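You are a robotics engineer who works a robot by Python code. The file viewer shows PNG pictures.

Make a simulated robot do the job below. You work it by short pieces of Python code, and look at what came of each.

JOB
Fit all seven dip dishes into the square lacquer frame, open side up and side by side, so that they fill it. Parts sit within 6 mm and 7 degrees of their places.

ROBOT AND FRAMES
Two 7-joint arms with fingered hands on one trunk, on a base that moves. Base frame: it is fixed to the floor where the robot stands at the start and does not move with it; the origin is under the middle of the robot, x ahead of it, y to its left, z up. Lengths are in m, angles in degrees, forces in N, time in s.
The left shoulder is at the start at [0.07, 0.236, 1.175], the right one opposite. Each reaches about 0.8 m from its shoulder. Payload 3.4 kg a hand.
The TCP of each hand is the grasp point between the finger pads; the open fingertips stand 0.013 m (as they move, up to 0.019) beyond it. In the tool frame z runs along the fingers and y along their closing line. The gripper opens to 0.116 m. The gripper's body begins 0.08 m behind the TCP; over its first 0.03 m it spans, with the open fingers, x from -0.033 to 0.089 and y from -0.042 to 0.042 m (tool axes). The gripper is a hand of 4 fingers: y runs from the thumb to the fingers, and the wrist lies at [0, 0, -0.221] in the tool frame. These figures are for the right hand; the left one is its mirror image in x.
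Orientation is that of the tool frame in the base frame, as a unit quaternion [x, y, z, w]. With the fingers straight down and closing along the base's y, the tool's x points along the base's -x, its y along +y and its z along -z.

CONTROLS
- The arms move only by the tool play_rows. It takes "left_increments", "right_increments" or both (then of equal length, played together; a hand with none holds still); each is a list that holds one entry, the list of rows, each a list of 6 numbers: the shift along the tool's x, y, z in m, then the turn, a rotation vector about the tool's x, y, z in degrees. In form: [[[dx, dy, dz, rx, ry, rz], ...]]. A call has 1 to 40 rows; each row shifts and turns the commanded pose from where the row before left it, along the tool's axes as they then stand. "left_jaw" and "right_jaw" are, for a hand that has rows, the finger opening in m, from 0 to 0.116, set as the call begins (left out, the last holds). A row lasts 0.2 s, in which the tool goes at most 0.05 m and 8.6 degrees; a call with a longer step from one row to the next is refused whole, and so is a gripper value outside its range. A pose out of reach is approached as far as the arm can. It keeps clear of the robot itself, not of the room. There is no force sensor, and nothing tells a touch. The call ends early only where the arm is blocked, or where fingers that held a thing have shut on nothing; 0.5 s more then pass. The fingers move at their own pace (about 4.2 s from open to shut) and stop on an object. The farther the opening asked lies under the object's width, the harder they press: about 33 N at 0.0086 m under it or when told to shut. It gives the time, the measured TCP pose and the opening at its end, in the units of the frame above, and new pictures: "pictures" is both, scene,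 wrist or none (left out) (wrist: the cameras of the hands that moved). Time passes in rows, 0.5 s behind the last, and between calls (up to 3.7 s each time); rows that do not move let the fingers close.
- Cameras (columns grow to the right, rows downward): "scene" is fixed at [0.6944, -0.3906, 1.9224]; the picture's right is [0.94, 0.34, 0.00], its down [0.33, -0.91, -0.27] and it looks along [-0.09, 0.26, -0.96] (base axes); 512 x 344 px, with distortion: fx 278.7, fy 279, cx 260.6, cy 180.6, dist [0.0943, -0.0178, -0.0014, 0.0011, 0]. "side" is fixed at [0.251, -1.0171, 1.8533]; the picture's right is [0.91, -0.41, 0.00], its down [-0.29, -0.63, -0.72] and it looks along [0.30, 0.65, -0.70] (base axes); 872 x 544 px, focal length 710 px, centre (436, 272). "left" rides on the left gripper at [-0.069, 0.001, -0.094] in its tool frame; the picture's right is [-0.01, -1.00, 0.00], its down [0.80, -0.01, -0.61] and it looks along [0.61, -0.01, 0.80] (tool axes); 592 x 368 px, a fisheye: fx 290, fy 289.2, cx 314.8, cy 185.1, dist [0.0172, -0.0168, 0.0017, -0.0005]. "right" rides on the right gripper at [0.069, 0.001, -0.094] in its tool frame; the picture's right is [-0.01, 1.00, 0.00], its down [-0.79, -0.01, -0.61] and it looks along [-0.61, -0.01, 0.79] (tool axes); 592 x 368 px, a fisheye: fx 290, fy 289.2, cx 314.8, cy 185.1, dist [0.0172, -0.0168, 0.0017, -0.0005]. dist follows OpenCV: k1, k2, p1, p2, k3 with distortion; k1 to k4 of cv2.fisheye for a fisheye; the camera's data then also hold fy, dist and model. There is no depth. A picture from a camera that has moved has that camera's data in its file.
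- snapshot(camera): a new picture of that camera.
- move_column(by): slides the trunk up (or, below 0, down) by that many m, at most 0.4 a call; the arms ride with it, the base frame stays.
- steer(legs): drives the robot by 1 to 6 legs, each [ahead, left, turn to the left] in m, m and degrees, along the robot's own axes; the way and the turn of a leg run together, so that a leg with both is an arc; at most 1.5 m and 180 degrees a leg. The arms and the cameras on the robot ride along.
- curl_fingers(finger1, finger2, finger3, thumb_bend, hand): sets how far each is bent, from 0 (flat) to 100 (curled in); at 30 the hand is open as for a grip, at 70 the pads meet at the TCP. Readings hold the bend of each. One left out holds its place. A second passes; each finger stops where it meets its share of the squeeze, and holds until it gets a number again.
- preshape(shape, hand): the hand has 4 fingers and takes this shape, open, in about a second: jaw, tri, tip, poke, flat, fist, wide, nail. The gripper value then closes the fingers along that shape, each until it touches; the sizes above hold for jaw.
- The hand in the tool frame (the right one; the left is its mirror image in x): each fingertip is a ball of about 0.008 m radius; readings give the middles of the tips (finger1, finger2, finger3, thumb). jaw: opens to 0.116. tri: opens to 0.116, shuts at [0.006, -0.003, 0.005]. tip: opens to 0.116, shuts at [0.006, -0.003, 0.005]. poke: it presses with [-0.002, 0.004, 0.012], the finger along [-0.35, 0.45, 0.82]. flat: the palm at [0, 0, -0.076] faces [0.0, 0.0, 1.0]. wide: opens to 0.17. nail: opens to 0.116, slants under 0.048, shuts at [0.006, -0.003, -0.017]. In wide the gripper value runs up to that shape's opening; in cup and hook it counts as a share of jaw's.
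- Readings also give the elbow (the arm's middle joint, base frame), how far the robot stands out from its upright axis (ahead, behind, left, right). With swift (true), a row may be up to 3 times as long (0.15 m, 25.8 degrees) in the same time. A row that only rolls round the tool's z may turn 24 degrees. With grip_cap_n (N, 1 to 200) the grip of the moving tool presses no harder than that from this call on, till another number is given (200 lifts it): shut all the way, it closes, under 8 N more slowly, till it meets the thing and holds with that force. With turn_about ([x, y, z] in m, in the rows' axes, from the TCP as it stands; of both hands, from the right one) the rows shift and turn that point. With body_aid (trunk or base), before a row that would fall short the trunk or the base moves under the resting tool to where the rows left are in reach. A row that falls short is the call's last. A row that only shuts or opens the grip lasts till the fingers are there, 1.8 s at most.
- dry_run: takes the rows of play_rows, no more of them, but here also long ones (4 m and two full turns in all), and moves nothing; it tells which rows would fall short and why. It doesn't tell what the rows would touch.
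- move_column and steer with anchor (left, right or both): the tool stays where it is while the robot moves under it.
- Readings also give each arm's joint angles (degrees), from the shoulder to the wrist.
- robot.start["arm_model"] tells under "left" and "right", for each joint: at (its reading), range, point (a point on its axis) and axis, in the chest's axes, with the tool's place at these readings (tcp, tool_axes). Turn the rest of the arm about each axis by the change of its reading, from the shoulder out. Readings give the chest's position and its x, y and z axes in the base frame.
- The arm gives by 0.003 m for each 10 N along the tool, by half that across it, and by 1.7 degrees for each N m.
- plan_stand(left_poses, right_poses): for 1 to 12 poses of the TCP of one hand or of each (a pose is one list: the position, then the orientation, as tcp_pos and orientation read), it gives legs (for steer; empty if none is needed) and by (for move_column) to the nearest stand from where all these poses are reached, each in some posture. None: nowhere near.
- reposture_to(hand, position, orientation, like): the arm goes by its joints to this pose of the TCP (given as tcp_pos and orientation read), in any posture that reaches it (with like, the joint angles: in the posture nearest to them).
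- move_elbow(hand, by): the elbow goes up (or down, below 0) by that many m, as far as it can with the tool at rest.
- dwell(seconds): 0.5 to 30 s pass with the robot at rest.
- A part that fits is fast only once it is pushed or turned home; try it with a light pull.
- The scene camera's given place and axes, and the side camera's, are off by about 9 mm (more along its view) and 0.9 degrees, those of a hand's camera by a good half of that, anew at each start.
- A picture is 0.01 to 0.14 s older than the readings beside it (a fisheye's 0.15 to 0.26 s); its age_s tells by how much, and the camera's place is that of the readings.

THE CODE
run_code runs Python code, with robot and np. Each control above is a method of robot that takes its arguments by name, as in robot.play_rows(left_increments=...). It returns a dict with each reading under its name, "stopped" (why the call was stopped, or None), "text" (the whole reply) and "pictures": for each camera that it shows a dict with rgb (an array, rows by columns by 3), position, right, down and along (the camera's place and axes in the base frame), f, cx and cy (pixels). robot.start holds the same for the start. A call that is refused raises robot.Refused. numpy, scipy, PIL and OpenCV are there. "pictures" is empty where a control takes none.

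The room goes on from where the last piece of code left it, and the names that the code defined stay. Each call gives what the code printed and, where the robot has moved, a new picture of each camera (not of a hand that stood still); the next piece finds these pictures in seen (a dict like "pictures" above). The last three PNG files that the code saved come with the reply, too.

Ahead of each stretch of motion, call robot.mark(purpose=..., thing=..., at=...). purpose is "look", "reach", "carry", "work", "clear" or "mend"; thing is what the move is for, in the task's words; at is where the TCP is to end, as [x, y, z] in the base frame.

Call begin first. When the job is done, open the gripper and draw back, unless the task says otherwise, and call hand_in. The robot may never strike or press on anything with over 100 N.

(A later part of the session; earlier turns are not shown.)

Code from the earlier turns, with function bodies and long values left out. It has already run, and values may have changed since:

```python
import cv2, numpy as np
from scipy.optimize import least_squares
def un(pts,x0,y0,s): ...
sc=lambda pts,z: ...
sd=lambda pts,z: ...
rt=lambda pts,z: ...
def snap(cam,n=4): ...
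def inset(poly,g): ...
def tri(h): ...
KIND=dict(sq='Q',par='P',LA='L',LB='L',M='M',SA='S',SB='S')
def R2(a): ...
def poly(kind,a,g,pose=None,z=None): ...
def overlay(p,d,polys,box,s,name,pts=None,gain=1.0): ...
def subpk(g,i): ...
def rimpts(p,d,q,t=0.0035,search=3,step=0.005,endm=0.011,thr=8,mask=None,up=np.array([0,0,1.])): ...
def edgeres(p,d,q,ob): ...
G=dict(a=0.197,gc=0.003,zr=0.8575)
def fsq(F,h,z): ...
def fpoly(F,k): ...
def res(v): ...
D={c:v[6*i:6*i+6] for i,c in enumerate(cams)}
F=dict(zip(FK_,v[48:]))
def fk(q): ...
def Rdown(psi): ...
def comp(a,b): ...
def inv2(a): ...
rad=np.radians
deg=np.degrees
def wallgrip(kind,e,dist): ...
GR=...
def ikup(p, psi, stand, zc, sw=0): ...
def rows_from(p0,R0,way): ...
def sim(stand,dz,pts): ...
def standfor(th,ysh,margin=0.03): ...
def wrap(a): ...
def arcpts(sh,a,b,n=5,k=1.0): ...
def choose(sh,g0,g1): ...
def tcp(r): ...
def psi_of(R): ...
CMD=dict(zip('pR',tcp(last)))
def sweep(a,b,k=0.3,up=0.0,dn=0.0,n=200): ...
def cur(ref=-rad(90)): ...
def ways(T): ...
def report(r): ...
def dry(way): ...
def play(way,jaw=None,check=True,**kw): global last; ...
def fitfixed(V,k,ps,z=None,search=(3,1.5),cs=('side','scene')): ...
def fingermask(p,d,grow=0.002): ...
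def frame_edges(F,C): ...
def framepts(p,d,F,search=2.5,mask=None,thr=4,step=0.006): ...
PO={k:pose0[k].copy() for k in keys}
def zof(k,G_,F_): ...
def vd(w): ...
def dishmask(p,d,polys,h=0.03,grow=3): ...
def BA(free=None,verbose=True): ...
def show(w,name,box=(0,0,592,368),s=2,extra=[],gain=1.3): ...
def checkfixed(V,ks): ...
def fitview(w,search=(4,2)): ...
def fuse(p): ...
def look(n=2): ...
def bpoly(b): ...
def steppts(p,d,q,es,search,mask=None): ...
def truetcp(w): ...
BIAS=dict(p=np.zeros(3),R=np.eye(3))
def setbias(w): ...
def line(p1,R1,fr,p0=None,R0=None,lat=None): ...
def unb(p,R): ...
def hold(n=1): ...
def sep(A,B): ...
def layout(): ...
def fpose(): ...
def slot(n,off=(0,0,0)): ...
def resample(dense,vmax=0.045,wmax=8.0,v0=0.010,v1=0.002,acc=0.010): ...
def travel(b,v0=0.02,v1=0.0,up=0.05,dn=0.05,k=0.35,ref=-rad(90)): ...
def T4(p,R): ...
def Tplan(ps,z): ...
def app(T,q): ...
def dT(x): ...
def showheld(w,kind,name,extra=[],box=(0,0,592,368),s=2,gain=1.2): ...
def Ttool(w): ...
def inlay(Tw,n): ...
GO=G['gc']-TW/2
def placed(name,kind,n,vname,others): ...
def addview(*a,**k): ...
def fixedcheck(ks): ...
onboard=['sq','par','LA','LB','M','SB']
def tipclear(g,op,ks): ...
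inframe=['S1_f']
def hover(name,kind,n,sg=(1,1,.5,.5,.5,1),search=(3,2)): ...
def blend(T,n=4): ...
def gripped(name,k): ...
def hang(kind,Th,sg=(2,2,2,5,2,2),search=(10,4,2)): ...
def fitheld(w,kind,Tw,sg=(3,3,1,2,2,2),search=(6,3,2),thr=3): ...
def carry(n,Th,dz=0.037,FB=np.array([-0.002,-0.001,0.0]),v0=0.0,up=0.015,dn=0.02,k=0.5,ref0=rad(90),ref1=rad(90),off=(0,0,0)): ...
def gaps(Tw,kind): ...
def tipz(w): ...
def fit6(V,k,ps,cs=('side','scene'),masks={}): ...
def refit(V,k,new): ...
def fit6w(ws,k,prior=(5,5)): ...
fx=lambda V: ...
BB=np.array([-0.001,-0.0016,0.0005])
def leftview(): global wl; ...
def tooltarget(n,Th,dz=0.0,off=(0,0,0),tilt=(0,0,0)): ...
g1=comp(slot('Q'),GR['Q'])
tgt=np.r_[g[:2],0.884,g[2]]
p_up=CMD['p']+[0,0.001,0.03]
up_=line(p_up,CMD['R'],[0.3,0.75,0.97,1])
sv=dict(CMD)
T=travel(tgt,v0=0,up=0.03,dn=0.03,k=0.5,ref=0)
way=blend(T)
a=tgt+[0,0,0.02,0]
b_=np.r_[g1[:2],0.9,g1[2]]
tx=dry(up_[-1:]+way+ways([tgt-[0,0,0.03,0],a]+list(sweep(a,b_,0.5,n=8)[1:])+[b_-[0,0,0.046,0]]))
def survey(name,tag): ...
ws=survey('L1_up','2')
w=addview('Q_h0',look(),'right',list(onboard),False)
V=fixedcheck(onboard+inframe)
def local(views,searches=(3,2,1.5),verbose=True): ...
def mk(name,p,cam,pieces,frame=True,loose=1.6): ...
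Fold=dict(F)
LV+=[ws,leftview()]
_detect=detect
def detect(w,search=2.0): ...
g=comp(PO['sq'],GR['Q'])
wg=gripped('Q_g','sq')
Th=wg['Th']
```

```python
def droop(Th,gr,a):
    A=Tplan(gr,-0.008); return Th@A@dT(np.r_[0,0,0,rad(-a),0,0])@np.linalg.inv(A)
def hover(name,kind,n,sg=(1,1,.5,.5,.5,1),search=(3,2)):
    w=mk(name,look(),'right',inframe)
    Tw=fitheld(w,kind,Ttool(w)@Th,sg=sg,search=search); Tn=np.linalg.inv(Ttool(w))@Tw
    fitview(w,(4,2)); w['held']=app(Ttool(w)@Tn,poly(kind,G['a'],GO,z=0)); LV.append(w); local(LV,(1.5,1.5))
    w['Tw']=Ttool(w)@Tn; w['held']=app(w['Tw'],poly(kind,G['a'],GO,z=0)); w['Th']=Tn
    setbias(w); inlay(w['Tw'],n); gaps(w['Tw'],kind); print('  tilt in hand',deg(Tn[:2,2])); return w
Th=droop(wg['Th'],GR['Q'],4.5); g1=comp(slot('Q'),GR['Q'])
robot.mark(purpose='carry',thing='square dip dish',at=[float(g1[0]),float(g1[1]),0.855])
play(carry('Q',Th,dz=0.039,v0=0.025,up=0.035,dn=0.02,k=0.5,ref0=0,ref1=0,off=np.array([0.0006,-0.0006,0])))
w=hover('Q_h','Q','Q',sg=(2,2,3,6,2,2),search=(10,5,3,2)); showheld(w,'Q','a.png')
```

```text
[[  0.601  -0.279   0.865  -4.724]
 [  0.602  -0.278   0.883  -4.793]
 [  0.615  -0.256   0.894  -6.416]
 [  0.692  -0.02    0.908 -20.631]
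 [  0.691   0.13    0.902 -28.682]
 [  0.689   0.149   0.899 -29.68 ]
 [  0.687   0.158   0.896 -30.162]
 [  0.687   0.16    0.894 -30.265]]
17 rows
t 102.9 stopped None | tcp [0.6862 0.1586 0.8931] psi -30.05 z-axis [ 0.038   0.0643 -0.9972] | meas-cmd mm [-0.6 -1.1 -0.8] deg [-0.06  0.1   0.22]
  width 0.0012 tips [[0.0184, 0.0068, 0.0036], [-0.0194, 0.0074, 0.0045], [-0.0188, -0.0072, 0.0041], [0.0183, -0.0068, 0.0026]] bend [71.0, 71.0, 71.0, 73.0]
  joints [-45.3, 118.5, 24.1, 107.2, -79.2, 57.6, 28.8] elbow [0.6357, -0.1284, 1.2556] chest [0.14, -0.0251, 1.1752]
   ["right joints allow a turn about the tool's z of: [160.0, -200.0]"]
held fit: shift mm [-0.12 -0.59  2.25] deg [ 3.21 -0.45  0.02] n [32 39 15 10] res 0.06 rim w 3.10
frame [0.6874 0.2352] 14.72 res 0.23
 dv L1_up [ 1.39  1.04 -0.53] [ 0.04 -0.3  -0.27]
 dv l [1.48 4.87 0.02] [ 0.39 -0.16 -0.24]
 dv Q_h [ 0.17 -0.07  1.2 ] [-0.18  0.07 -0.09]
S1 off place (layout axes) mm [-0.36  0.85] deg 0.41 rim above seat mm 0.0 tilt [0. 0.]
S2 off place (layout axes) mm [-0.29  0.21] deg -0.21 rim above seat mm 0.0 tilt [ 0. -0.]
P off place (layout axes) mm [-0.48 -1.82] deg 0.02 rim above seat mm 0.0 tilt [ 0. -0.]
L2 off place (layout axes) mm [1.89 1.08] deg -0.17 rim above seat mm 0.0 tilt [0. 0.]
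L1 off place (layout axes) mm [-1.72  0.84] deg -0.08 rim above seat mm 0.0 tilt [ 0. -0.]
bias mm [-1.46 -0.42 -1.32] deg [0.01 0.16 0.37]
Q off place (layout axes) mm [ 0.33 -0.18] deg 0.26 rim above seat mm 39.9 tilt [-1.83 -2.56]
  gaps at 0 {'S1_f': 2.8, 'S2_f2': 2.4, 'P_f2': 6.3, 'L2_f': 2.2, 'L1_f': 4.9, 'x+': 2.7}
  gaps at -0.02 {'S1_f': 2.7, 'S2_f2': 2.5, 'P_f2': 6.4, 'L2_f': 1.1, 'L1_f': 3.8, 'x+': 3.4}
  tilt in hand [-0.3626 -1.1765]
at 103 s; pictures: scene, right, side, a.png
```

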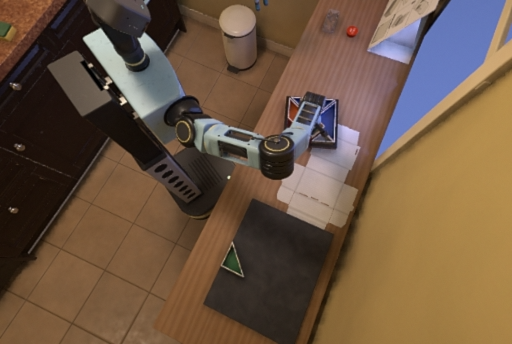

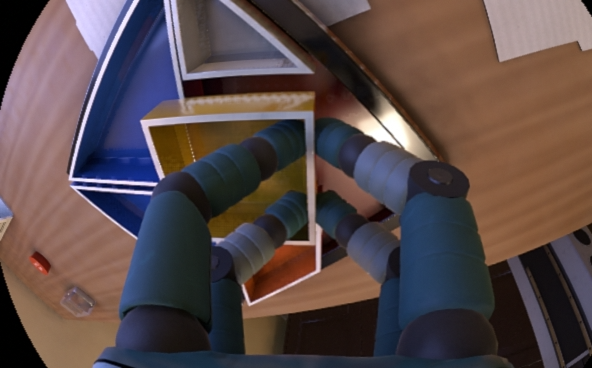

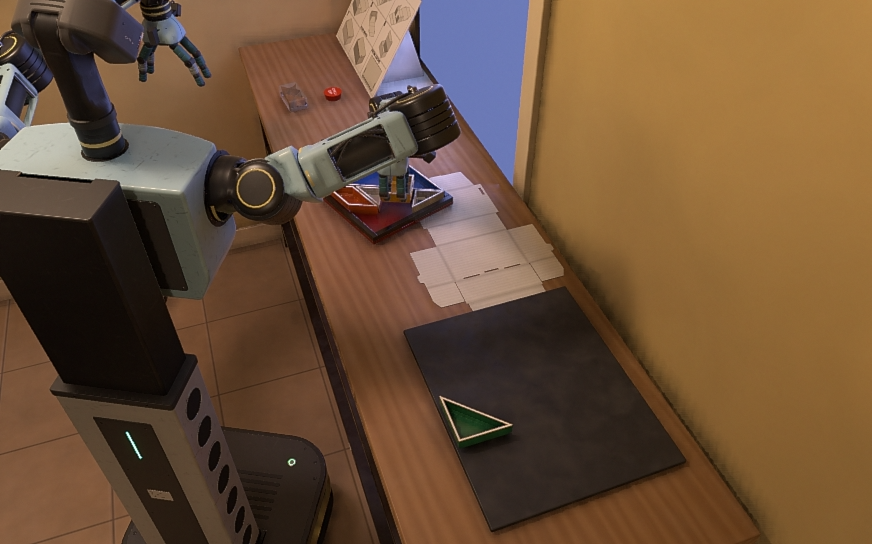

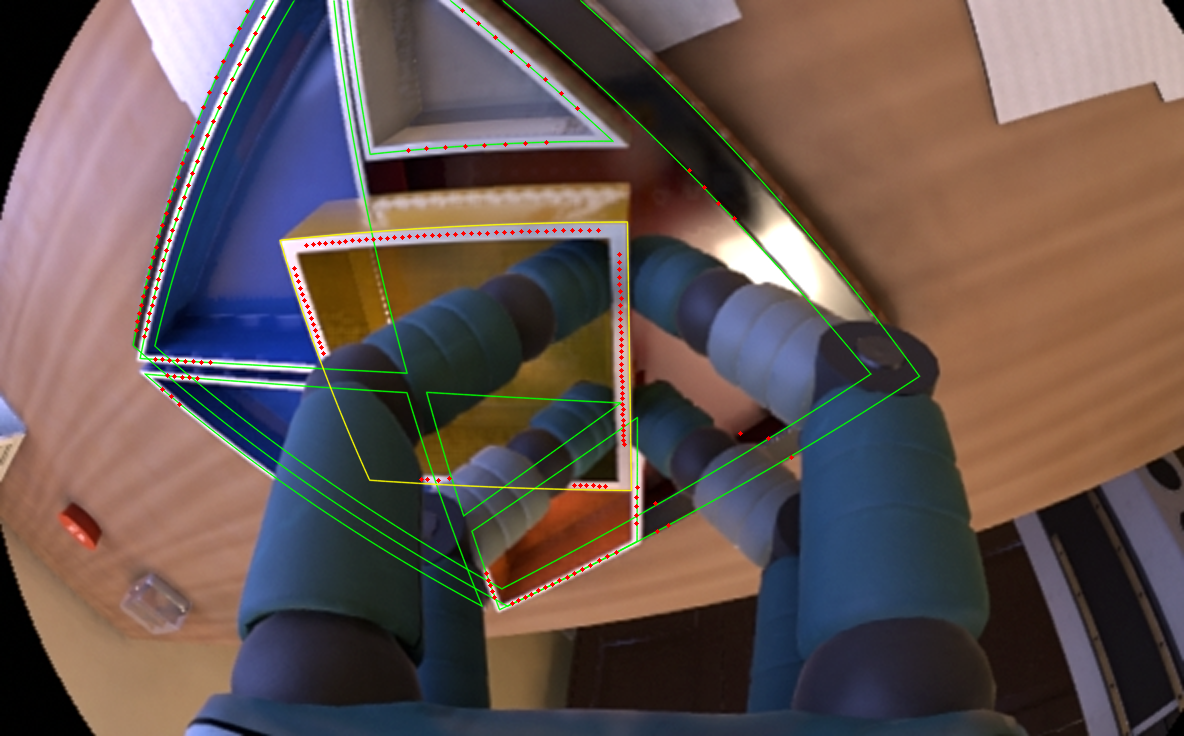

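```python
Th=w['Th']
play(line(*tooltarget('Q',Th,0.006,np.array([0.0006,-0.0003,0])),[0.1,0.25,0.5,0.75,0.93,0.995,1],lat=[0.5,0.95,1,1,1,1,1]))
w=hover('Q_d','Q','Q',sg=(2,2,3,4,2,2),search=(6,3,2)); showheld(w,'Q','a.png')
```

```text
7 rows
t 104.4 stopped None | tcp [0.6848 0.1577 0.8621] psi -30.49 z-axis [ 0.0082  0.0226 -0.9997] | meas-cmd mm [-1.6 -1.5  0.4] deg [ 0.11 -0.02  0.06]
  width 0.0012 tips [[0.0184, 0.0068, 0.0036], [-0.0194, 0.0074, 0.0045], [-0.0188, -0.0072, 0.0041], [0.0183, -0.0068, 0.0026]] bend [71.0, 71.0, 71.0, 73.0]
  joints [-52.7, 122.3, 25.3, 102.9, -76.4, 54.6, 27.7] elbow [0.6358, -0.1015, 1.2505] chest [0.14, -0.025, 1.1752]
   ["right joints allow a turn about the tool's z of: [160.0, -200.0]"]
held fit: shift mm [-0.02  0.04 -0.14] deg [-0.12 -0.04  0.01] n [39 39 16  7] res 0.06 rim w 3.11
frame [0.6874 0.2352] 14.71 res 0.23
 dv L1_up [ 1.36  1.08 -0.54] [ 0.06 -0.3  -0.25]
 dv l [1.47 4.6  0.13] [ 0.39 -0.16 -0.21]
 dv Q_h [ 0.31 -0.22  1.23] [-0.22  0.04 -0.09]
 dv Q_d [-0.71 -0.01 -0.03] [-0.27 -0.03 -0.05]
S1 off place (layout axes) mm [-0.26  0.79] deg 0.48 rim above seat mm 0.0 tilt [0. 0.]
S2 off place (layout axes) mm [-0.3  0.2] deg -0.21 rim above seat mm 0.0 tilt [ 0. -0.]
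P off place (layout axes) mm [-0.63 -1.87] deg -0.00 rim above seat mm 0.0 tilt [ 0. -0.]
L2 off place (layout axes) mm [1.91 1.04] deg -0.18 rim above seat mm 0.0 tilt [0. 0.]
L1 off place (layout axes) mm [-1.74  0.84] deg -0.08 rim above seat mm 0.0 tilt [ 0. -0.]
bias mm [-0.96 -0.63  0.44] deg [0.26 0.13 0.02]
Q off place (layout axes) mm [1.04 0.27] deg -0.33 rim above seat mm 7.7 tilt [-0.01 -0.12]
  gaps at 0 {'S1_f': 1.6, 'S2_f2': 3.5, 'P_f2': 6.9, 'L2_f': 2.5, 'L1_f': 4.7, 'x+': 2.0}
  gaps at -0.02 {'S1_f': 1.6, 'S2_f2': 3.5, 'P_f2': 6.9, 'L2_f': 2.5, 'L1_f': 4.6, 'x+': 2.0}
  tilt in hand [-0.4069 -1.3004]
at 104 s; pictures: scene, right, side, a.png
```

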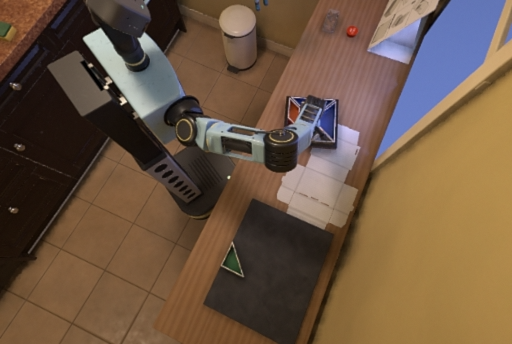

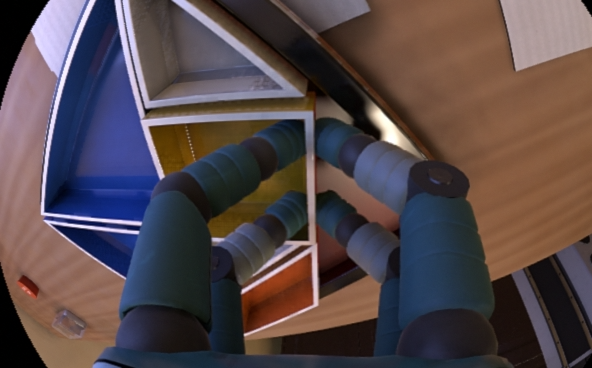

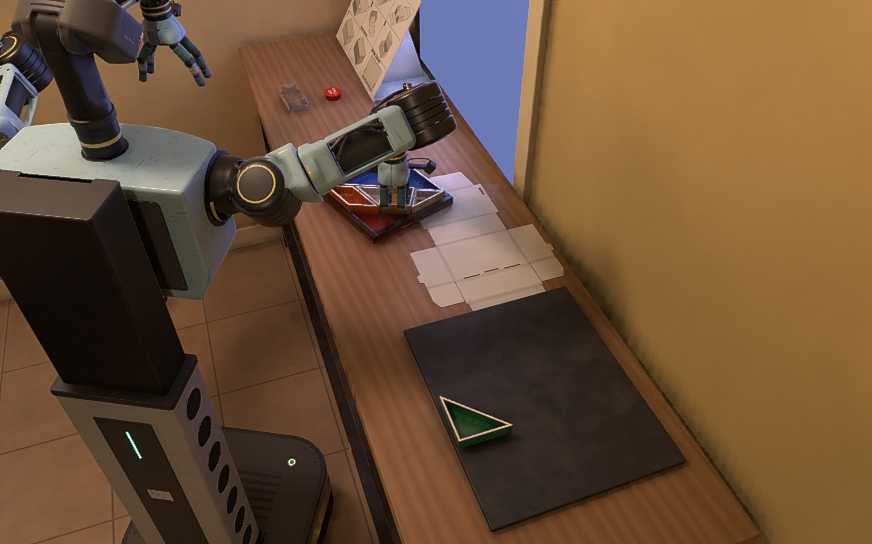

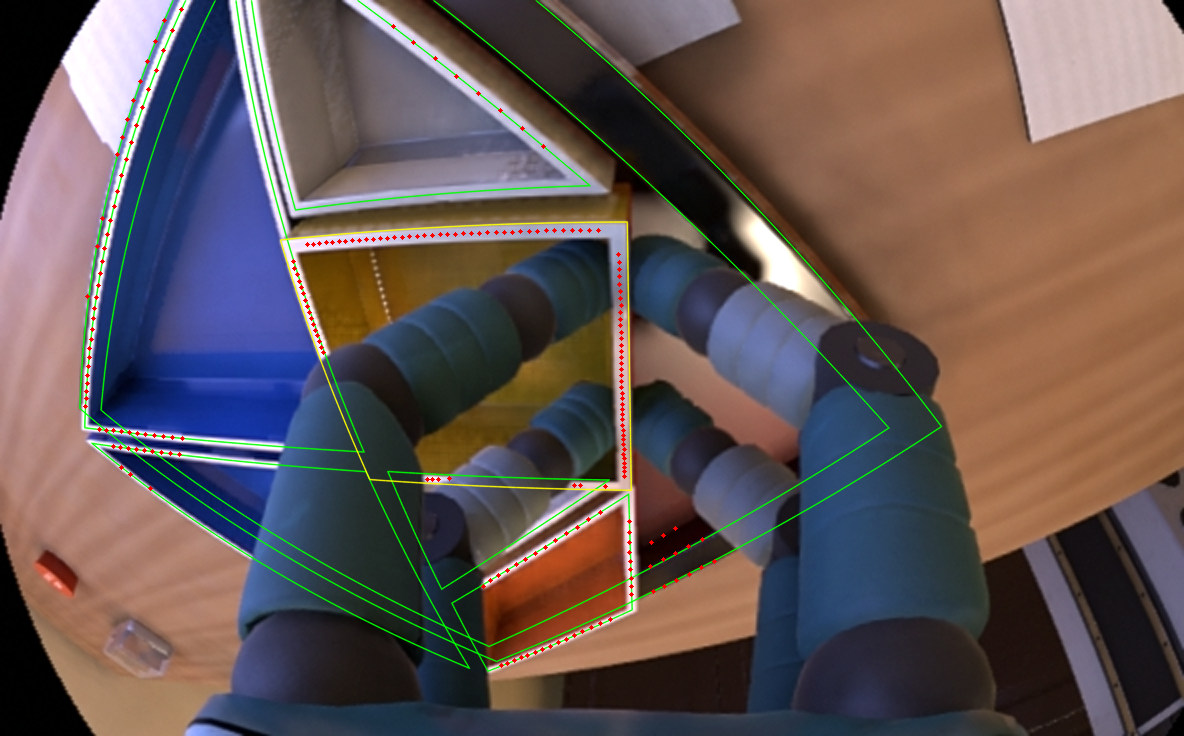

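```python
Th=w['Th']
play(line(*tooltarget('Q',Th,0.0001,np.array([0.0,0.0005,0])),[0.35,0.7,0.92,1],lat=[0.7,1,1,1]))
robot.mark(purpose='clear',thing='square dip dish',at=[float(CMD['p'][0]),float(CMD['p'][1]),0.885])
play(hold(1),jaw=0.012,check=False)
def placed(name,kind,n,vname):
    KIND[name]=kind; PO[name]=slot(n); w=mk(vname,look(),'right',inframe)
    for it in range(2):
        Tw=fitheld(w,kind,Tplan(PO[name],G['zp']),sg=(3,3,1,.2,.2,2)); fitview(w,(3,2))
    Tw=fitheld(w,kind,Tw,sg=(3,3,3,3,3,2),search=(3,2)); PO[name]=np.r_[Tw[:2,3],psi_of(Tw)]; setbias(w); inlay(Tw,n); gaps(Tw,kind); return w
w=placed('Q_f','Q','Q','Q_r'); showheld(w,'Q','a.png')
```

```text
4 rows
t 105.4 stopped None | tcp [0.6866 0.1593 0.8553] psi -30.13 z-axis [ 0.0071  0.0188 -0.9998] | meas-cmd mm [ 0.1 -0.9  1.1] deg [0.01 0.02 0.09]
  width 0.0015 tips [[0.0184, 0.0068, 0.0036], [-0.0194, 0.0074, 0.0045], [-0.0188, -0.0072, 0.0041], [0.0178, -0.0069, 0.0029]] bend [71.0, 71.0, 71.0, 73.0]
  joints [-54.3, 123.1, 25.6, 102.1, -76.3, 53.4, 27.1] elbow [0.6391, -0.0982, 1.2452] chest [0.1396, -0.0252, 1.1753]
   ["right joints allow a turn about the tool's z of: [160.0, -200.0]"]
1 rows
t 106.8 stopped None | tcp [0.6857 0.1605 0.8536] psi -30.01 z-axis [ 0.0057  0.0212 -0.9998] | meas-cmd mm [-0.8  0.3 -0.6] deg [0.15 0.1  0.2 ]
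  width 0.0107 tips [[0.0189, 0.0122, 0.0043], [-0.0188, 0.0132, 0.0037], [-0.0191, -0.0131, 0.0041], [0.0175, -0.013, 0.0036]] bend [67.0, 66.0, 66.0, 66.0]
  joints [-54.5, 123.2, 25.6, 101.9, -76.2, 53.3, 27.1] elbow [0.6391, -0.0982, 1.2452] chest [0.1399, -0.0248, 1.1752]
   ["right joints allow a turn about the tool's z of: [160.0, -200.0]"]
held fit: shift mm [0.17 1.17 0.52] deg [ 0.07 -0.2   0.6 ] n [39 38 15 13] res 0.07 rim w 3.08
held fit: shift mm [-0.83  1.34 -0.04] deg [-0.04  0.06  0.65] n [39 39 15 13] res 0.06 rim w 3.08
held fit: shift mm [-0.01 -0.01 -0.  ] deg [-0.02  0.01  0.01] n [38 38 14 13] res 0.06 rim w 3.09
bias mm [-1.15  0.68 -0.65] deg [0.21 0.37 0.19]
Q off place (layout axes) mm [-1.53  0.35] deg 0.65 rim above seat mm -0.0 tilt [0.09 0.01]
  gaps at 0 {'S1_f': 3.8, 'S2_f2': 1.3, 'P_f2': 5.7, 'L2_f': 0.2, 'L1_f': 3.4, 'x+': 4.5}
  gaps at -0.02 {'S1_f': 3.8, 'S2_f2': 1.3, 'P_f2': 5.7, 'L2_f': 0.2, 'L1_f': 3.4, 'x+': 4.5}
at 107 s; pictures: scene, right, side, a.png
```

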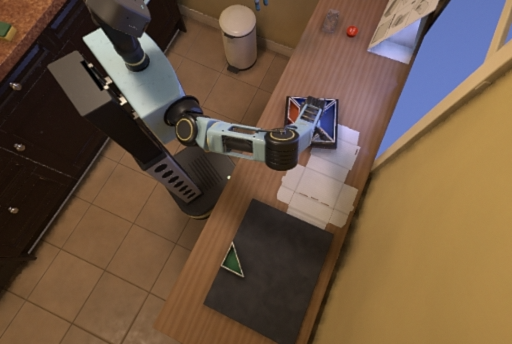

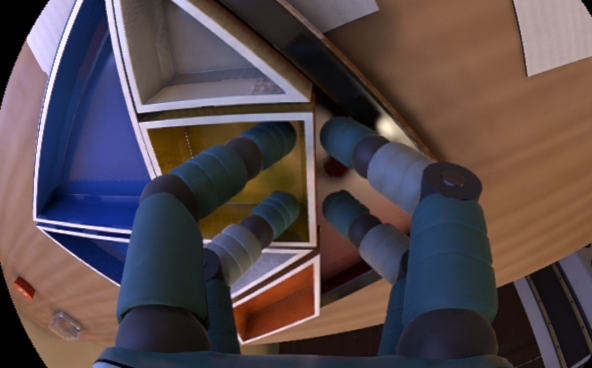

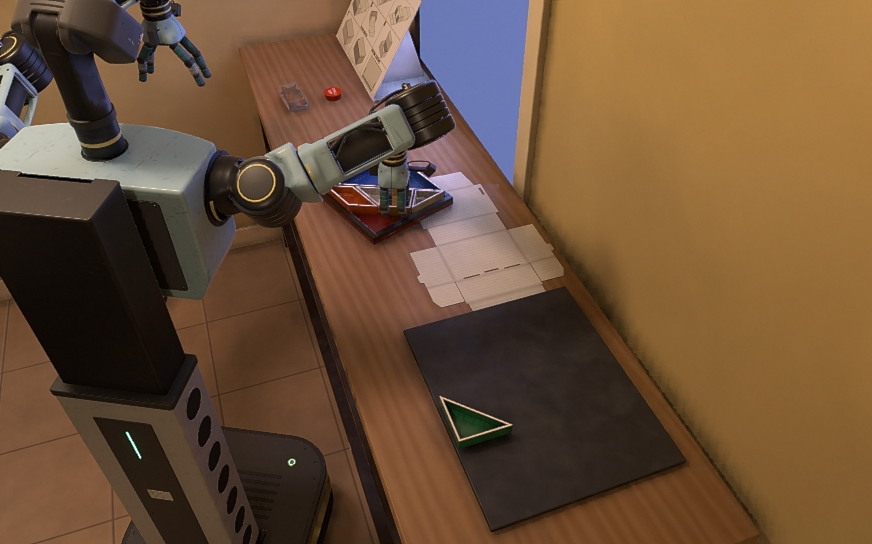

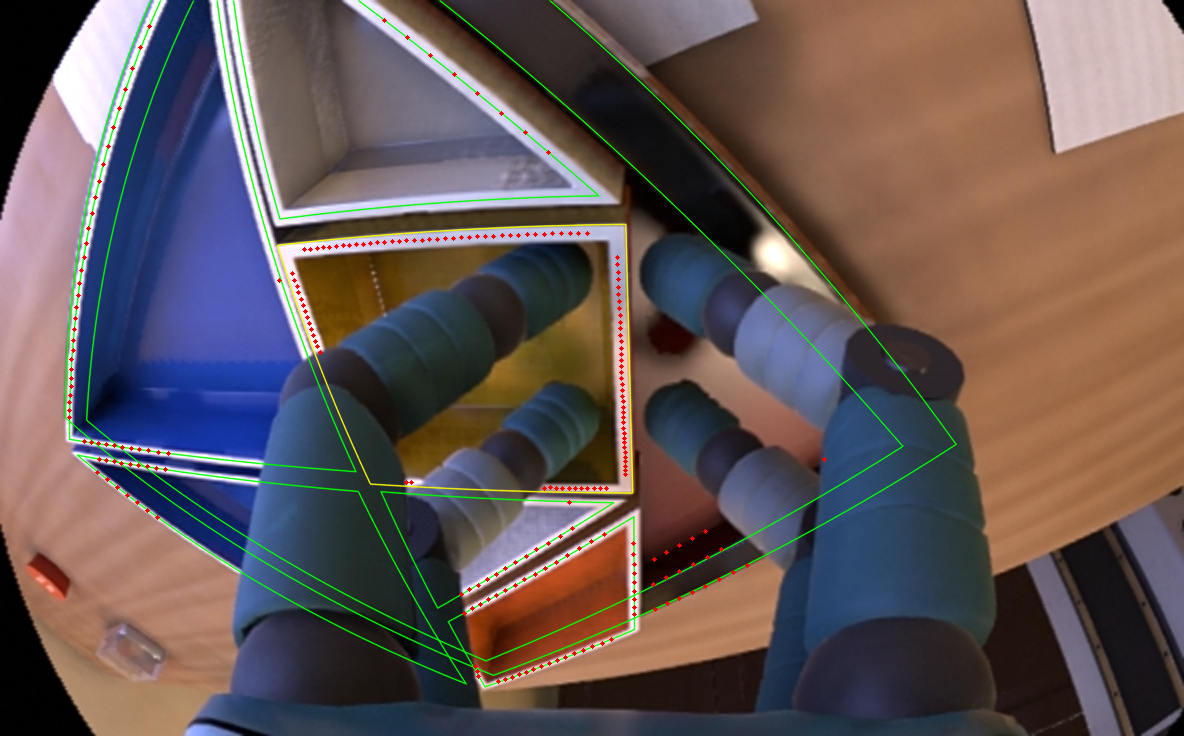

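```python
inframe.append('Q_f')
GR['M']=wallgrip('M',2,0.034); g=comp(PO['M'],GR['M']); g1=comp(slot('M'),GR['M']); g[2]=wrap(g[2]); g1[2]=wrap(g1[2]); print(g,g1); tipclear(g,0.016,onboard)
BB=np.array([-0.0012,-0.0014,0.0003]); tgt=np.r_[g[:2],0.884,g[2]]; tgt[:3]-=BB
T=travel(tgt,v0=0.028,up=0.03,dn=0.03,k=0.7,ref=0); way=blend(T); print(np.c_[T[:,:3],deg(T[:,3])].round(3)[[0,1,2,3,10,-5,-4,-3,-1]])
a=tgt+[0,0,0.02,0]; b_=np.r_[g1[:2],0.9,g1[2]]
tx=dry(way+ways([tgt-[0,0,0.03,0],a]+list(sweep(a,b_,0.7,n=8)[1:])+[b_-[0,0,0.046,0]])); print(tx); assert 'every row' in tx
robot.mark(purpose='reach',thing='medium triangular dip dish',at=[float(g[0]),float(g[1]),0.858])
play(way,jaw=0.016)
w=mk('M_h0',look(),'right',onboard,False); fitview(w); setbias(w); print(w['dv'])
V=fixedcheck(onboard+inframe); show(w,'a.png')
```

```text
[ 0.5847 -0.4504 -0.0896] [0.651  0.1253 0.2568]
  tip clearance M [6.5 6.  6.5 6.5]
[[  0.687   0.16    0.864 -30.212]
 [  0.687   0.16    0.884 -30.186]
 [  0.699   0.134   0.892 -29.06 ]
 [  0.713   0.097   0.897 -27.507]
 [  0.723  -0.211   0.905 -15.728]
 [  0.607  -0.427   0.894  -6.33 ]
 [  0.593  -0.441   0.89   -5.563]
 [  0.587  -0.448   0.886  -5.202]
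 [  0.586  -0.449   0.884  -5.136]]
every row is in reach
21 rows
t 111.3 stopped None | tcp [ 0.5858 -0.4521  0.884 ] psi -5.27 z-axis [-0.0018  0.0041 -1.    ] | meas-cmd mm [-0.1 -3.1  0.3] deg [ 0.23  0.1  -0.14]
  width 0.0165 tips [[0.018, 0.0162, 0.0054], [-0.0188, 0.0162, 0.0042], [-0.0188, -0.0165, 0.0052], [0.0175, -0.0153, 0.005]] bend [64.0, 65.0, 64.0, 64.0]
  joints [-61.6, 9.8, 94.4, 99.0, -116.6, 102.8, -103.1] elbow [0.3068, -0.3348, 1.0526] chest [0.1407, -0.0276, 1.1764]
   ["right joints allow a turn about the tool's z of: [280.0, -70.0]"]
bias mm [ 0.64 -1.92  1.09] deg [ 0.29  0.13 -0.12]
[-0.0012 -0.0002 -0.0011  0.0003  0.0004 -0.0012]
   M [-0.  -0.1] -0.1 0.05 52
   S1_f [1.3 1.6] 0.51 0.14 58
   S2_f2 [0.2 1.1] 0.13 0.29 47
   P_f2 [-0.3  0.3] 0.23 0.1 92
   L2_f [ 0.  -1.2] 0.12 0.11 154
   L1_f [-0.4 -0.8] -0.04 0.2 135
   Q_f [0.5 1. ] -0.0 0.23 71
at 111 s; pictures: scene, right, side, a.png
```

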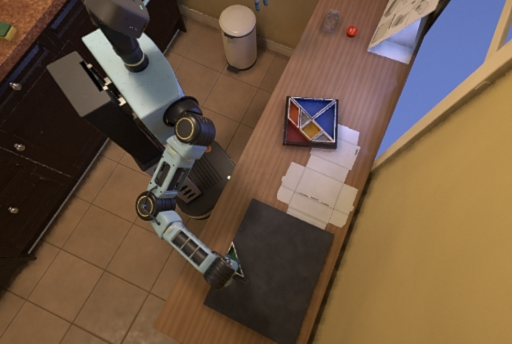

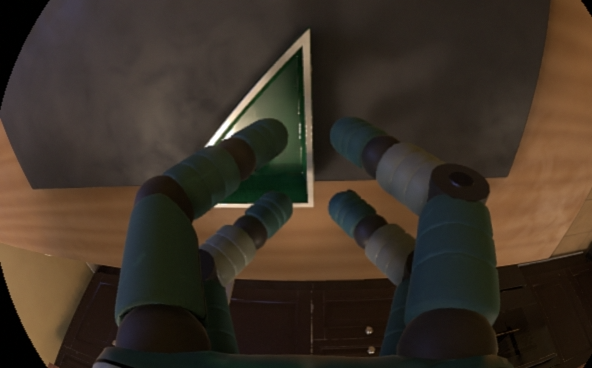

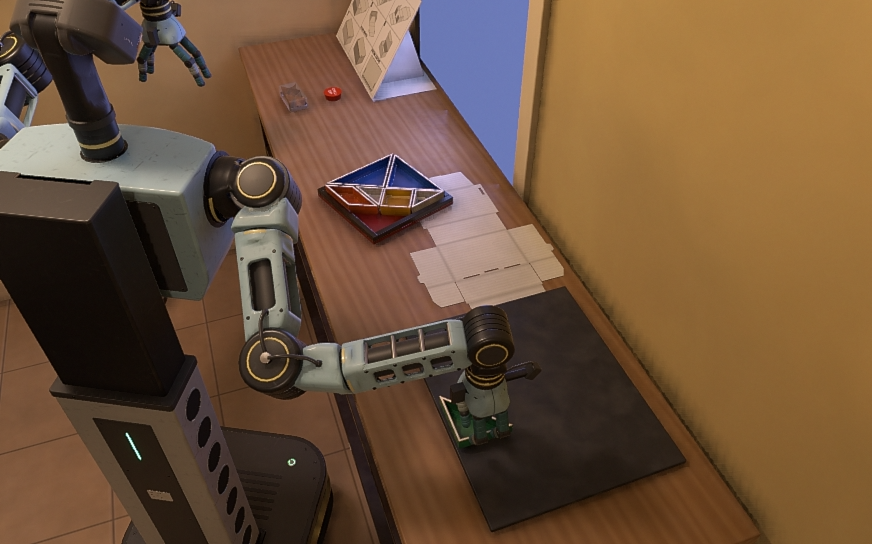

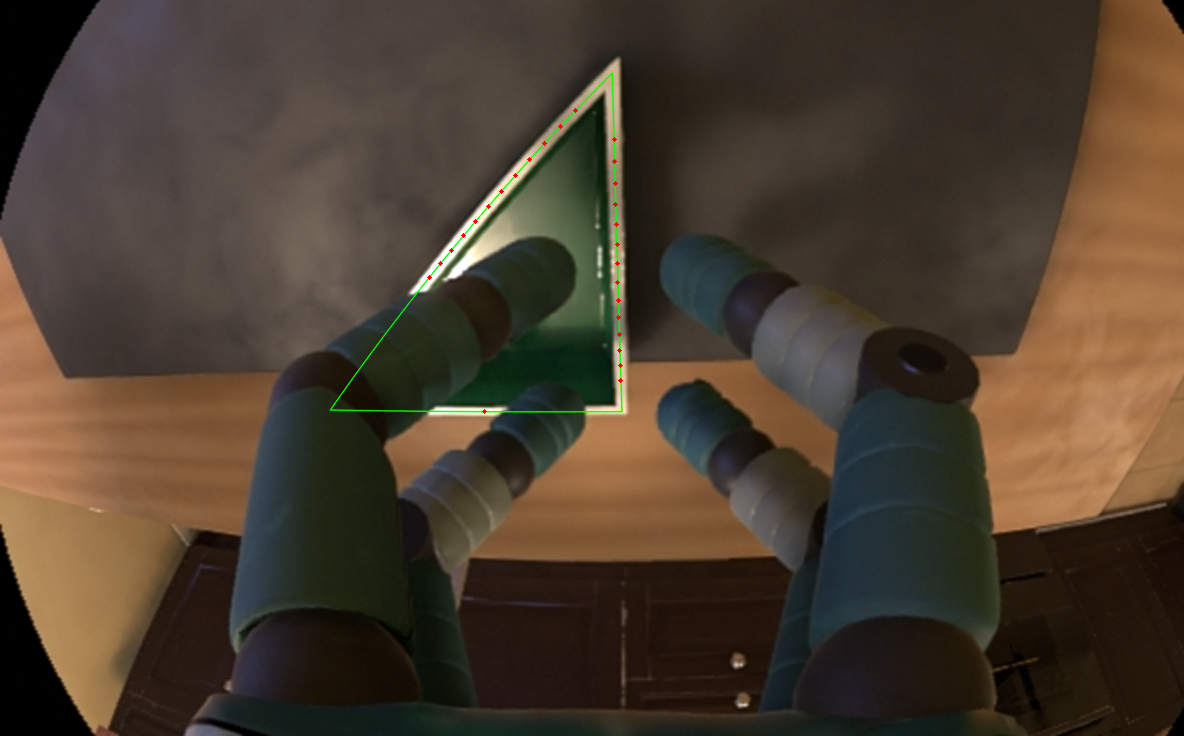

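```python
LV=[mk('side',V['side'],'side',inframe),mk('scene',V['scene'],'scene',inframe)]+[u for u in LV if u['name'] in('Q_h','Q_d')]
BIAS['p']=np.array([0.0,-0.0018,0.0005])
play(line(*unb([g[0],g[1],G['zr']-0.0009],Rdown(g[2])),[0.3,0.65,0.9,1],lat=[0.9,1,1,1]))
play(hold(1),jaw=0.0,grip_cap_n=40,check=False)
onboard.remove('M'); wg=mk('M_g',look(),'right',[],False)
Tg=fitheld(wg,'M',Tplan(PO['M'],G['zr']),sg=(3,3,2,1,1,2),search=(8,4,2)); wg['Th']=np.linalg.inv(Ttool(wg))@Tg; print(wg['Th']); showheld(wg,'M','a.png')
```

```text
4 rows
t 112.5 stopped None | tcp [ 0.5848 -0.4505  0.8579] psi -4.70 z-axis [-0.0003 -0.008  -1.    ] | meas-cmd mm [ 0.1 -1.9  0.2] deg [-0.17  0.15  0.32]
  width 0.0165 tips [[0.018, 0.0162, 0.0054], [-0.0188, 0.0162, 0.0042], [-0.0188, -0.0165, 0.0052], [0.0175, -0.0153, 0.005]] bend [64.0, 65.0, 64.0, 64.0]
  joints [-60.4, 8.6, 91.1, 98.4, -118.8, 99.2, -103.9] elbow [0.3062, -0.3283, 1.0454] chest [0.1407, -0.0276, 1.1764]
   ["right joints allow a turn about the tool's z of: [290.0, -70.0]"]
1 rows
t 113.9 stopped None | tcp [ 0.5847 -0.4504  0.8577] psi -4.70 z-axis [-0.0022 -0.0059 -1.    ] | meas-cmd mm [ 0.  -1.8 -0. ] deg [-0.05  0.26  0.32]
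  width 0.0 tips [[0.0187, 0.0071, 0.0054], [-0.0193, 0.0074, 0.0035], [-0.0189, -0.0063, 0.0037], [0.0174, -0.0048, 0.0029]] bend [70.0, 71.0, 71.0, 72.0]
  joints [-60.4, 8.6, 91.1, 98.4, -118.7, 99.2, -103.9] elbow [0.3062, -0.3283, 1.0454] chest [0.1407, -0.0277, 1.1764]
   ["right joints allow a turn about the tool's z of: [290.0, -70.0]"]
held fit: shift mm [-1.12  0.54  0.11] deg [-0.24 -0.52 -0.02] n [35  8 44] res 0.09 rim w 3.09
[[-0.7019 -0.7122  0.0026 -0.0072]
 [-0.7121  0.7019  0.0142 -0.0249]
 [-0.0119  0.0081 -0.9999 -0.0017]
 [ 0.      0.      0.      1.    ]]
at 114 s; pictures: scene, right, side, a.png
```

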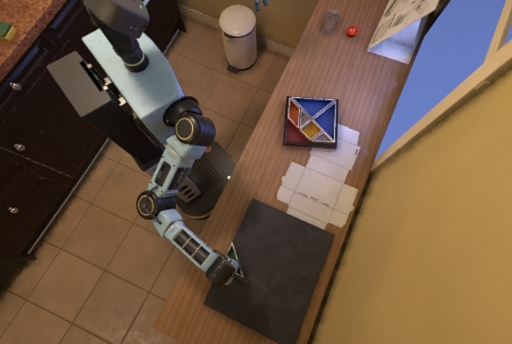

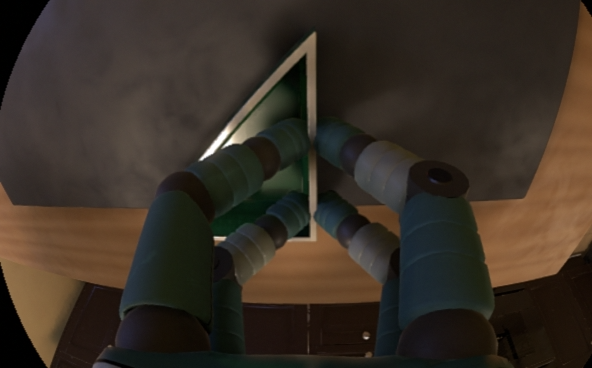

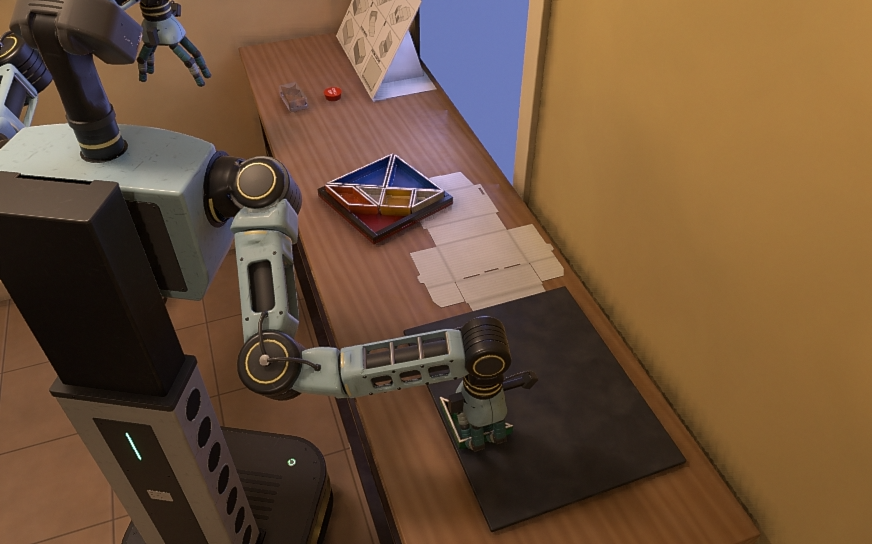

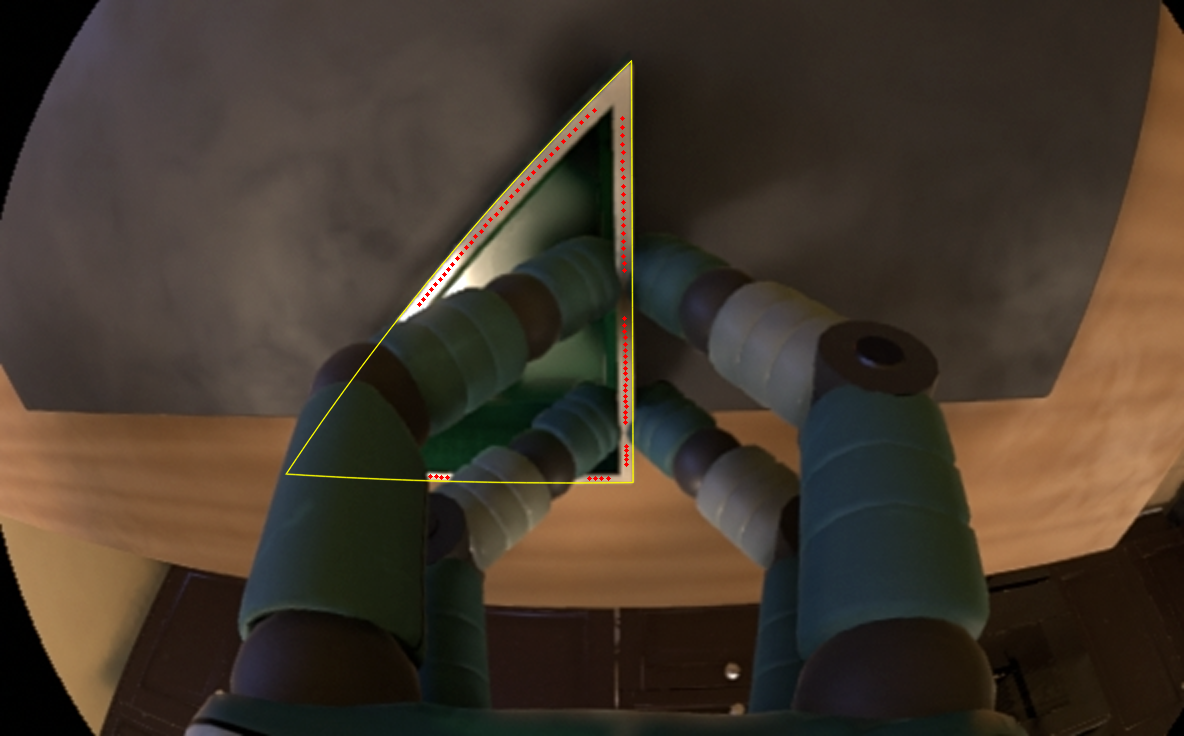

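```python
Th=wg['Th']
robot.mark(purpose='carry',thing='medium triangular dip dish',at=[float(g1[0]),float(g1[1]),0.857])
play(line(CMD['p']+[0.004,0.005,0.04],CMD['R'],[0.12,0.4,0.78,1],lat=[0,0.15,0.55,1]))
u=hang('M',Th,sg=(2,2,2,5,5,2),search=(10,5,3,2)); Th=u['Th']
assert len(u['heldob'])>60 and np.abs(deg(Th[:2,2])).max()<9
play(carry('M',Th,dz=0.042,up=0.025,dn=0.02,k=0.7,ref0=0,ref1=0,FB=np.array([-0.0012,-0.0005,0])))
w=hover('M_h','M','M',sg=(2,2,3,4,4,2),search=(8,4,2)); showheld(w,'M','a.png')
```

```text
4 rows
t 115.3 stopped None | tcp [ 0.5892 -0.4453  0.8969] psi -4.70 z-axis [-0.0002 -0.006  -1.    ] | meas-cmd mm [ 0.5 -1.7 -0.8] deg [-0.05  0.15  0.32]
  width 0.0 tips [[0.0187, 0.0071, 0.0054], [-0.0193, 0.0074, 0.0035], [-0.0189, -0.0063, 0.0037], [0.0174, -0.0048, 0.0029]] bend [70.0, 71.0, 71.0, 72.0]
  joints [-62.1, 10.1, 95.4, 101.4, -116.0, 104.5, -101.6] elbow [0.3111, -0.3363, 1.059] chest [0.1408, -0.0277, 1.1769]
   ["right joints allow a turn about the tool's z of: [280.0, -70.0]"]
held fit: shift mm [ 0.06 -0.08 -0.33] deg [ 0.52  0.62 -0.17] n [35  9 40] res 0.06 rim w 3.05
[[-0.6998 -0.7143  0.0015 -0.0072]
 [-0.7143  0.6998  0.0001 -0.025 ]
 [-0.0012 -0.001  -1.     -0.0013]
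 [ 0.      0.      0.      1.    ]] tilt in hand [0.0865 0.008 ]
[[ 0.594 -0.438  0.902 -4.764]
 [ 0.606 -0.424  0.906 -4.153]
 [ 0.623 -0.401  0.909 -3.232]
 [ 0.713 -0.085  0.915  7.596]
 [ 0.666  0.101  0.907 14.217]
 [ 0.657  0.118  0.904 14.895]
 [ 0.653  0.126  0.902 15.227]
 [ 0.652  0.127  0.9   15.301]]
20 rows
t 119.7 stopped None | tcp [0.6508 0.1268 0.8992] psi 15.40 z-axis [ 0.004   0.0005 -1.    ] | meas-cmd mm [-1.1 -0.5 -0.5] deg [ 0.02 -0.14  0.1 ]
  width 0.0 tips [[0.0187, 0.0064, 0.0038], [-0.0193, 0.0074, 0.0035], [-0.0189, -0.0063, 0.0037], [0.0186, -0.0052, 0.0037]] bend [70.0, 71.0, 71.0, 72.0]
  joints [-41.3, 111.1, 24.5, 115.8, -83.4, 66.6, -12.3] elbow [0.635, -0.1567, 1.2422] chest [0.1421, -0.0245, 1.1746]
   ["right joints allow a turn about the tool's z of: [200.0, -160.0]"]
held fit: shift mm [ 0.23 -0.02 -0.85] deg [1.29 0.68 0.31] n [35  9 46] res 0.05 rim w 3.13
frame [0.6873 0.2353] 14.95 res 0.24
 dv Q_h [ 0.11 -0.22  1.24] [-0.23  0.07 -0.08]
 dv Q_d [-0.85 -0.02 -0.02] [-0.28 -0.01 -0.04]
 dv M_h [ 0.85 -0.33 -0.53] [-0.12 -0.18 -0.19]
S1 off place (layout axes) mm [-0.04  0.56] deg 0.27 rim above seat mm 0.0 tilt [0. 0.]
S2 off place (layout axes) mm [-0.52  0.25] deg -0.29 rim above seat mm 0.0 tilt [ 0. -0.]
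P off place (layout axes) mm [-0.95 -1.66] deg -0.22 rim above seat mm 0.0 tilt [ 0. -0.]
L2 off place (layout axes) mm [2.3  1.11] deg -0.40 rim above seat mm 0.0 tilt [0. 0.]
L1 off place (layout axes) mm [-1.7  1.2] deg -0.36 rim above seat mm 0.0 tilt [ 0. -0.]
Q off place (layout axes) mm [-1.32  0.19] deg 0.42 rim above seat mm 0.0 tilt [ 0. -0.]
bias mm [-0.6  -1.06 -0.33] deg [0.24 0.11 0.12]
M off place (layout axes) mm [0.34 0.01] deg 0.20 rim above seat mm 40.9 tilt [0.16 1.21]
  gaps at 0 {'S1_f': 4.8, 'S2_f2': 4.8, 'P_f2': 2.1, 'Q_f': 3.6, 'x+': 2.1, 'y-': 2.3}
  gaps at -0.02 {'S1_f': 5.0, 'S2_f2': 5.2, 'P_f2': 2.5, 'Q_f': 4.0, 'x+': 1.7, 'y-': 2.1}
  tilt in hand [ 0.523 -1.381]
at 120 s; pictures: scene, right, side, a.png
```

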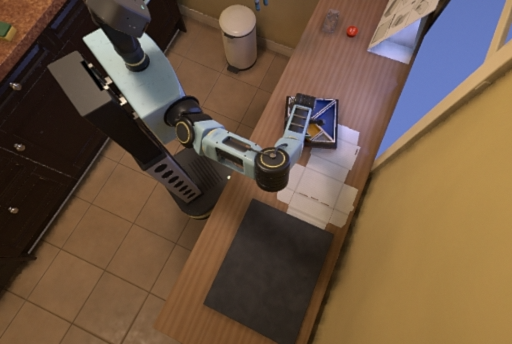

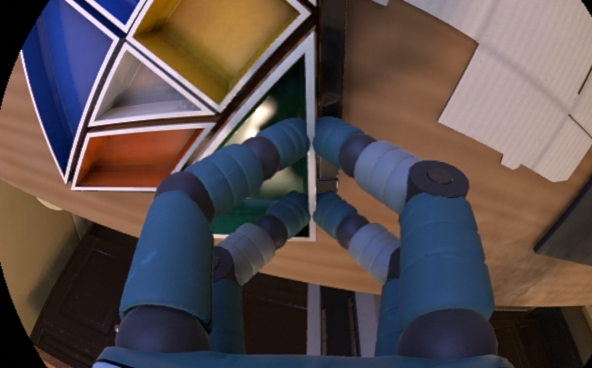

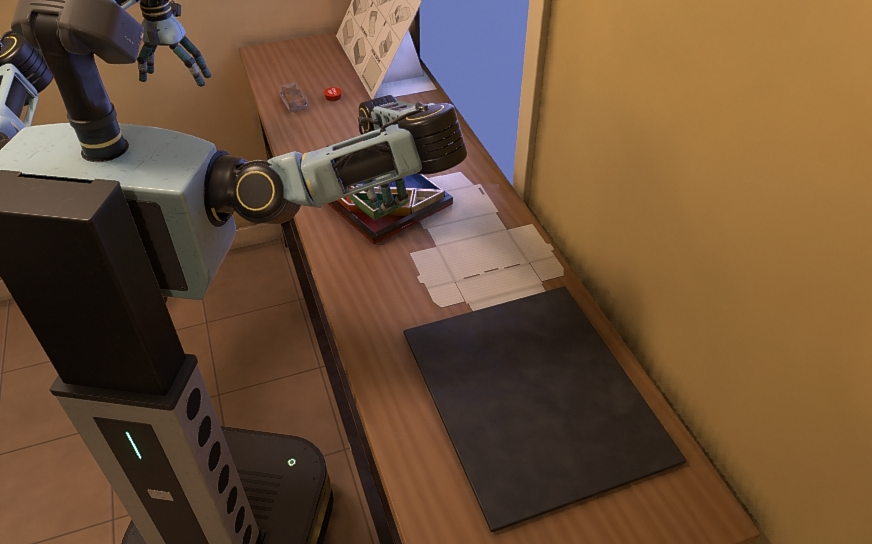

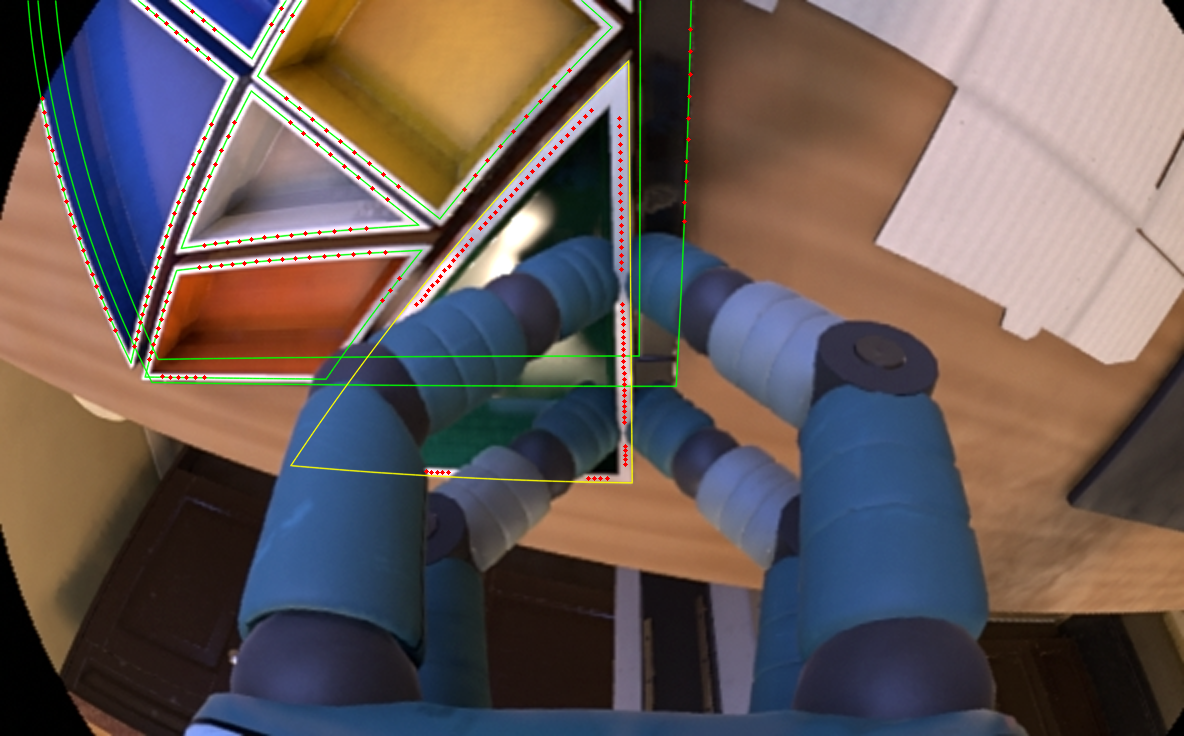

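```python
Th=w['Th']; off=np.array([0.0001,-0.0003,rad(-0.2)])
play(line(*tooltarget('M',Th,0.007,off),[0.1,0.25,0.5,0.75,0.93,0.995,1],lat=[0.5,0.95,1,1,1,1,1]))
w=hover('M_d','M','M',sg=(2,2,3,3,3,2),search=(6,3,2)); tipz(w); showheld(w,'M','a.png')
```

```text
7 rows
t 121.2 stopped None | tcp [0.6509 0.1262 0.8662] psi 14.94 z-axis [ 0.0036  0.0186 -0.9998] | meas-cmd mm [-0.4 -1.2  0.9] deg [-0.16  0.05  0.04]
  width 0.0 tips [[0.0187, 0.0064, 0.0038], [-0.0193, 0.0074, 0.0035], [-0.0189, -0.0063, 0.0037], [0.0186, -0.0052, 0.0037]] bend [70.0, 71.0, 71.0, 72.0]
  joints [-46.5, 112.4, 23.4, 114.9, -86.2, 59.7, -10.7] elbow [0.6383, -0.1469, 1.2345] chest [0.1421, -0.0244, 1.1746]
   ["right joints allow a turn about the tool's z of: [180.0, -160.0]"]
held fit: shift mm [-0.04 -0.08  0.28] deg [-0.2   0.42  0.01] n [36  8 46] res 0.05 rim w 3.10
frame [0.6874 0.2352] 14.91 res 0.22
 dv Q_h [ 0.21 -0.22  1.23] [-0.22  0.05 -0.1 ]
 dv Q_d [-0.81 -0.1  -0.03] [-0.29 -0.02 -0.06]
 dv M_h [ 0.81 -0.28 -0.68] [-0.11 -0.14 -0.19]
 dv M_d [0.01 0.3  0.29] [-0.2  -0.18 -0.2 ]
S1 off place (layout axes) mm [-0.15  0.57] deg 0.33 rim above seat mm 0.0 tilt [0. 0.]
S2 off place (layout axes) mm [-0.65  0.21] deg -0.19 rim above seat mm 0.0 tilt [ 0. -0.]
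P off place (layout axes) mm [-0.91 -1.7 ] deg -0.13 rim above seat mm 0.0 tilt [ 0. -0.]
L2 off place (layout axes) mm [2.06 1.1 ] deg -0.36 rim above seat mm 0.0 tilt [0. 0.]
L1 off place (layout axes) mm [-1.84  1.14] deg -0.30 rim above seat mm 0.0 tilt [ 0. -0.]
Q off place (layout axes) mm [-1.45  0.22] deg 0.41 rim above seat mm 0.0 tilt [ 0. -0.]
bias mm [-1.15 -0.9   0.87] deg [0.1  0.3  0.05]
M off place (layout axes) mm [-0.3  -0.65] deg -0.21 rim above seat mm 8.5 tilt [-0.27  0.18]
  gaps at 0 {'S1_f': 5.5, 'S2_f2': 4.9, 'P_f2': 2.0, 'Q_f': 3.7, 'x+': 2.5, 'y-': 1.7}
  gaps at -0.02 {'S1_f': 5.4, 'S2_f2': 4.9, 'P_f2': 2.0, 'Q_f': 3.7, 'x+': 2.5, 'y-': 1.8}
  tilt in hand [ 0.0833 -1.5343]
  tip bottoms over frame top mm [11.5 11.6 11.7 11.8]
at 121 s; pictures: scene, right, side, a.png
```

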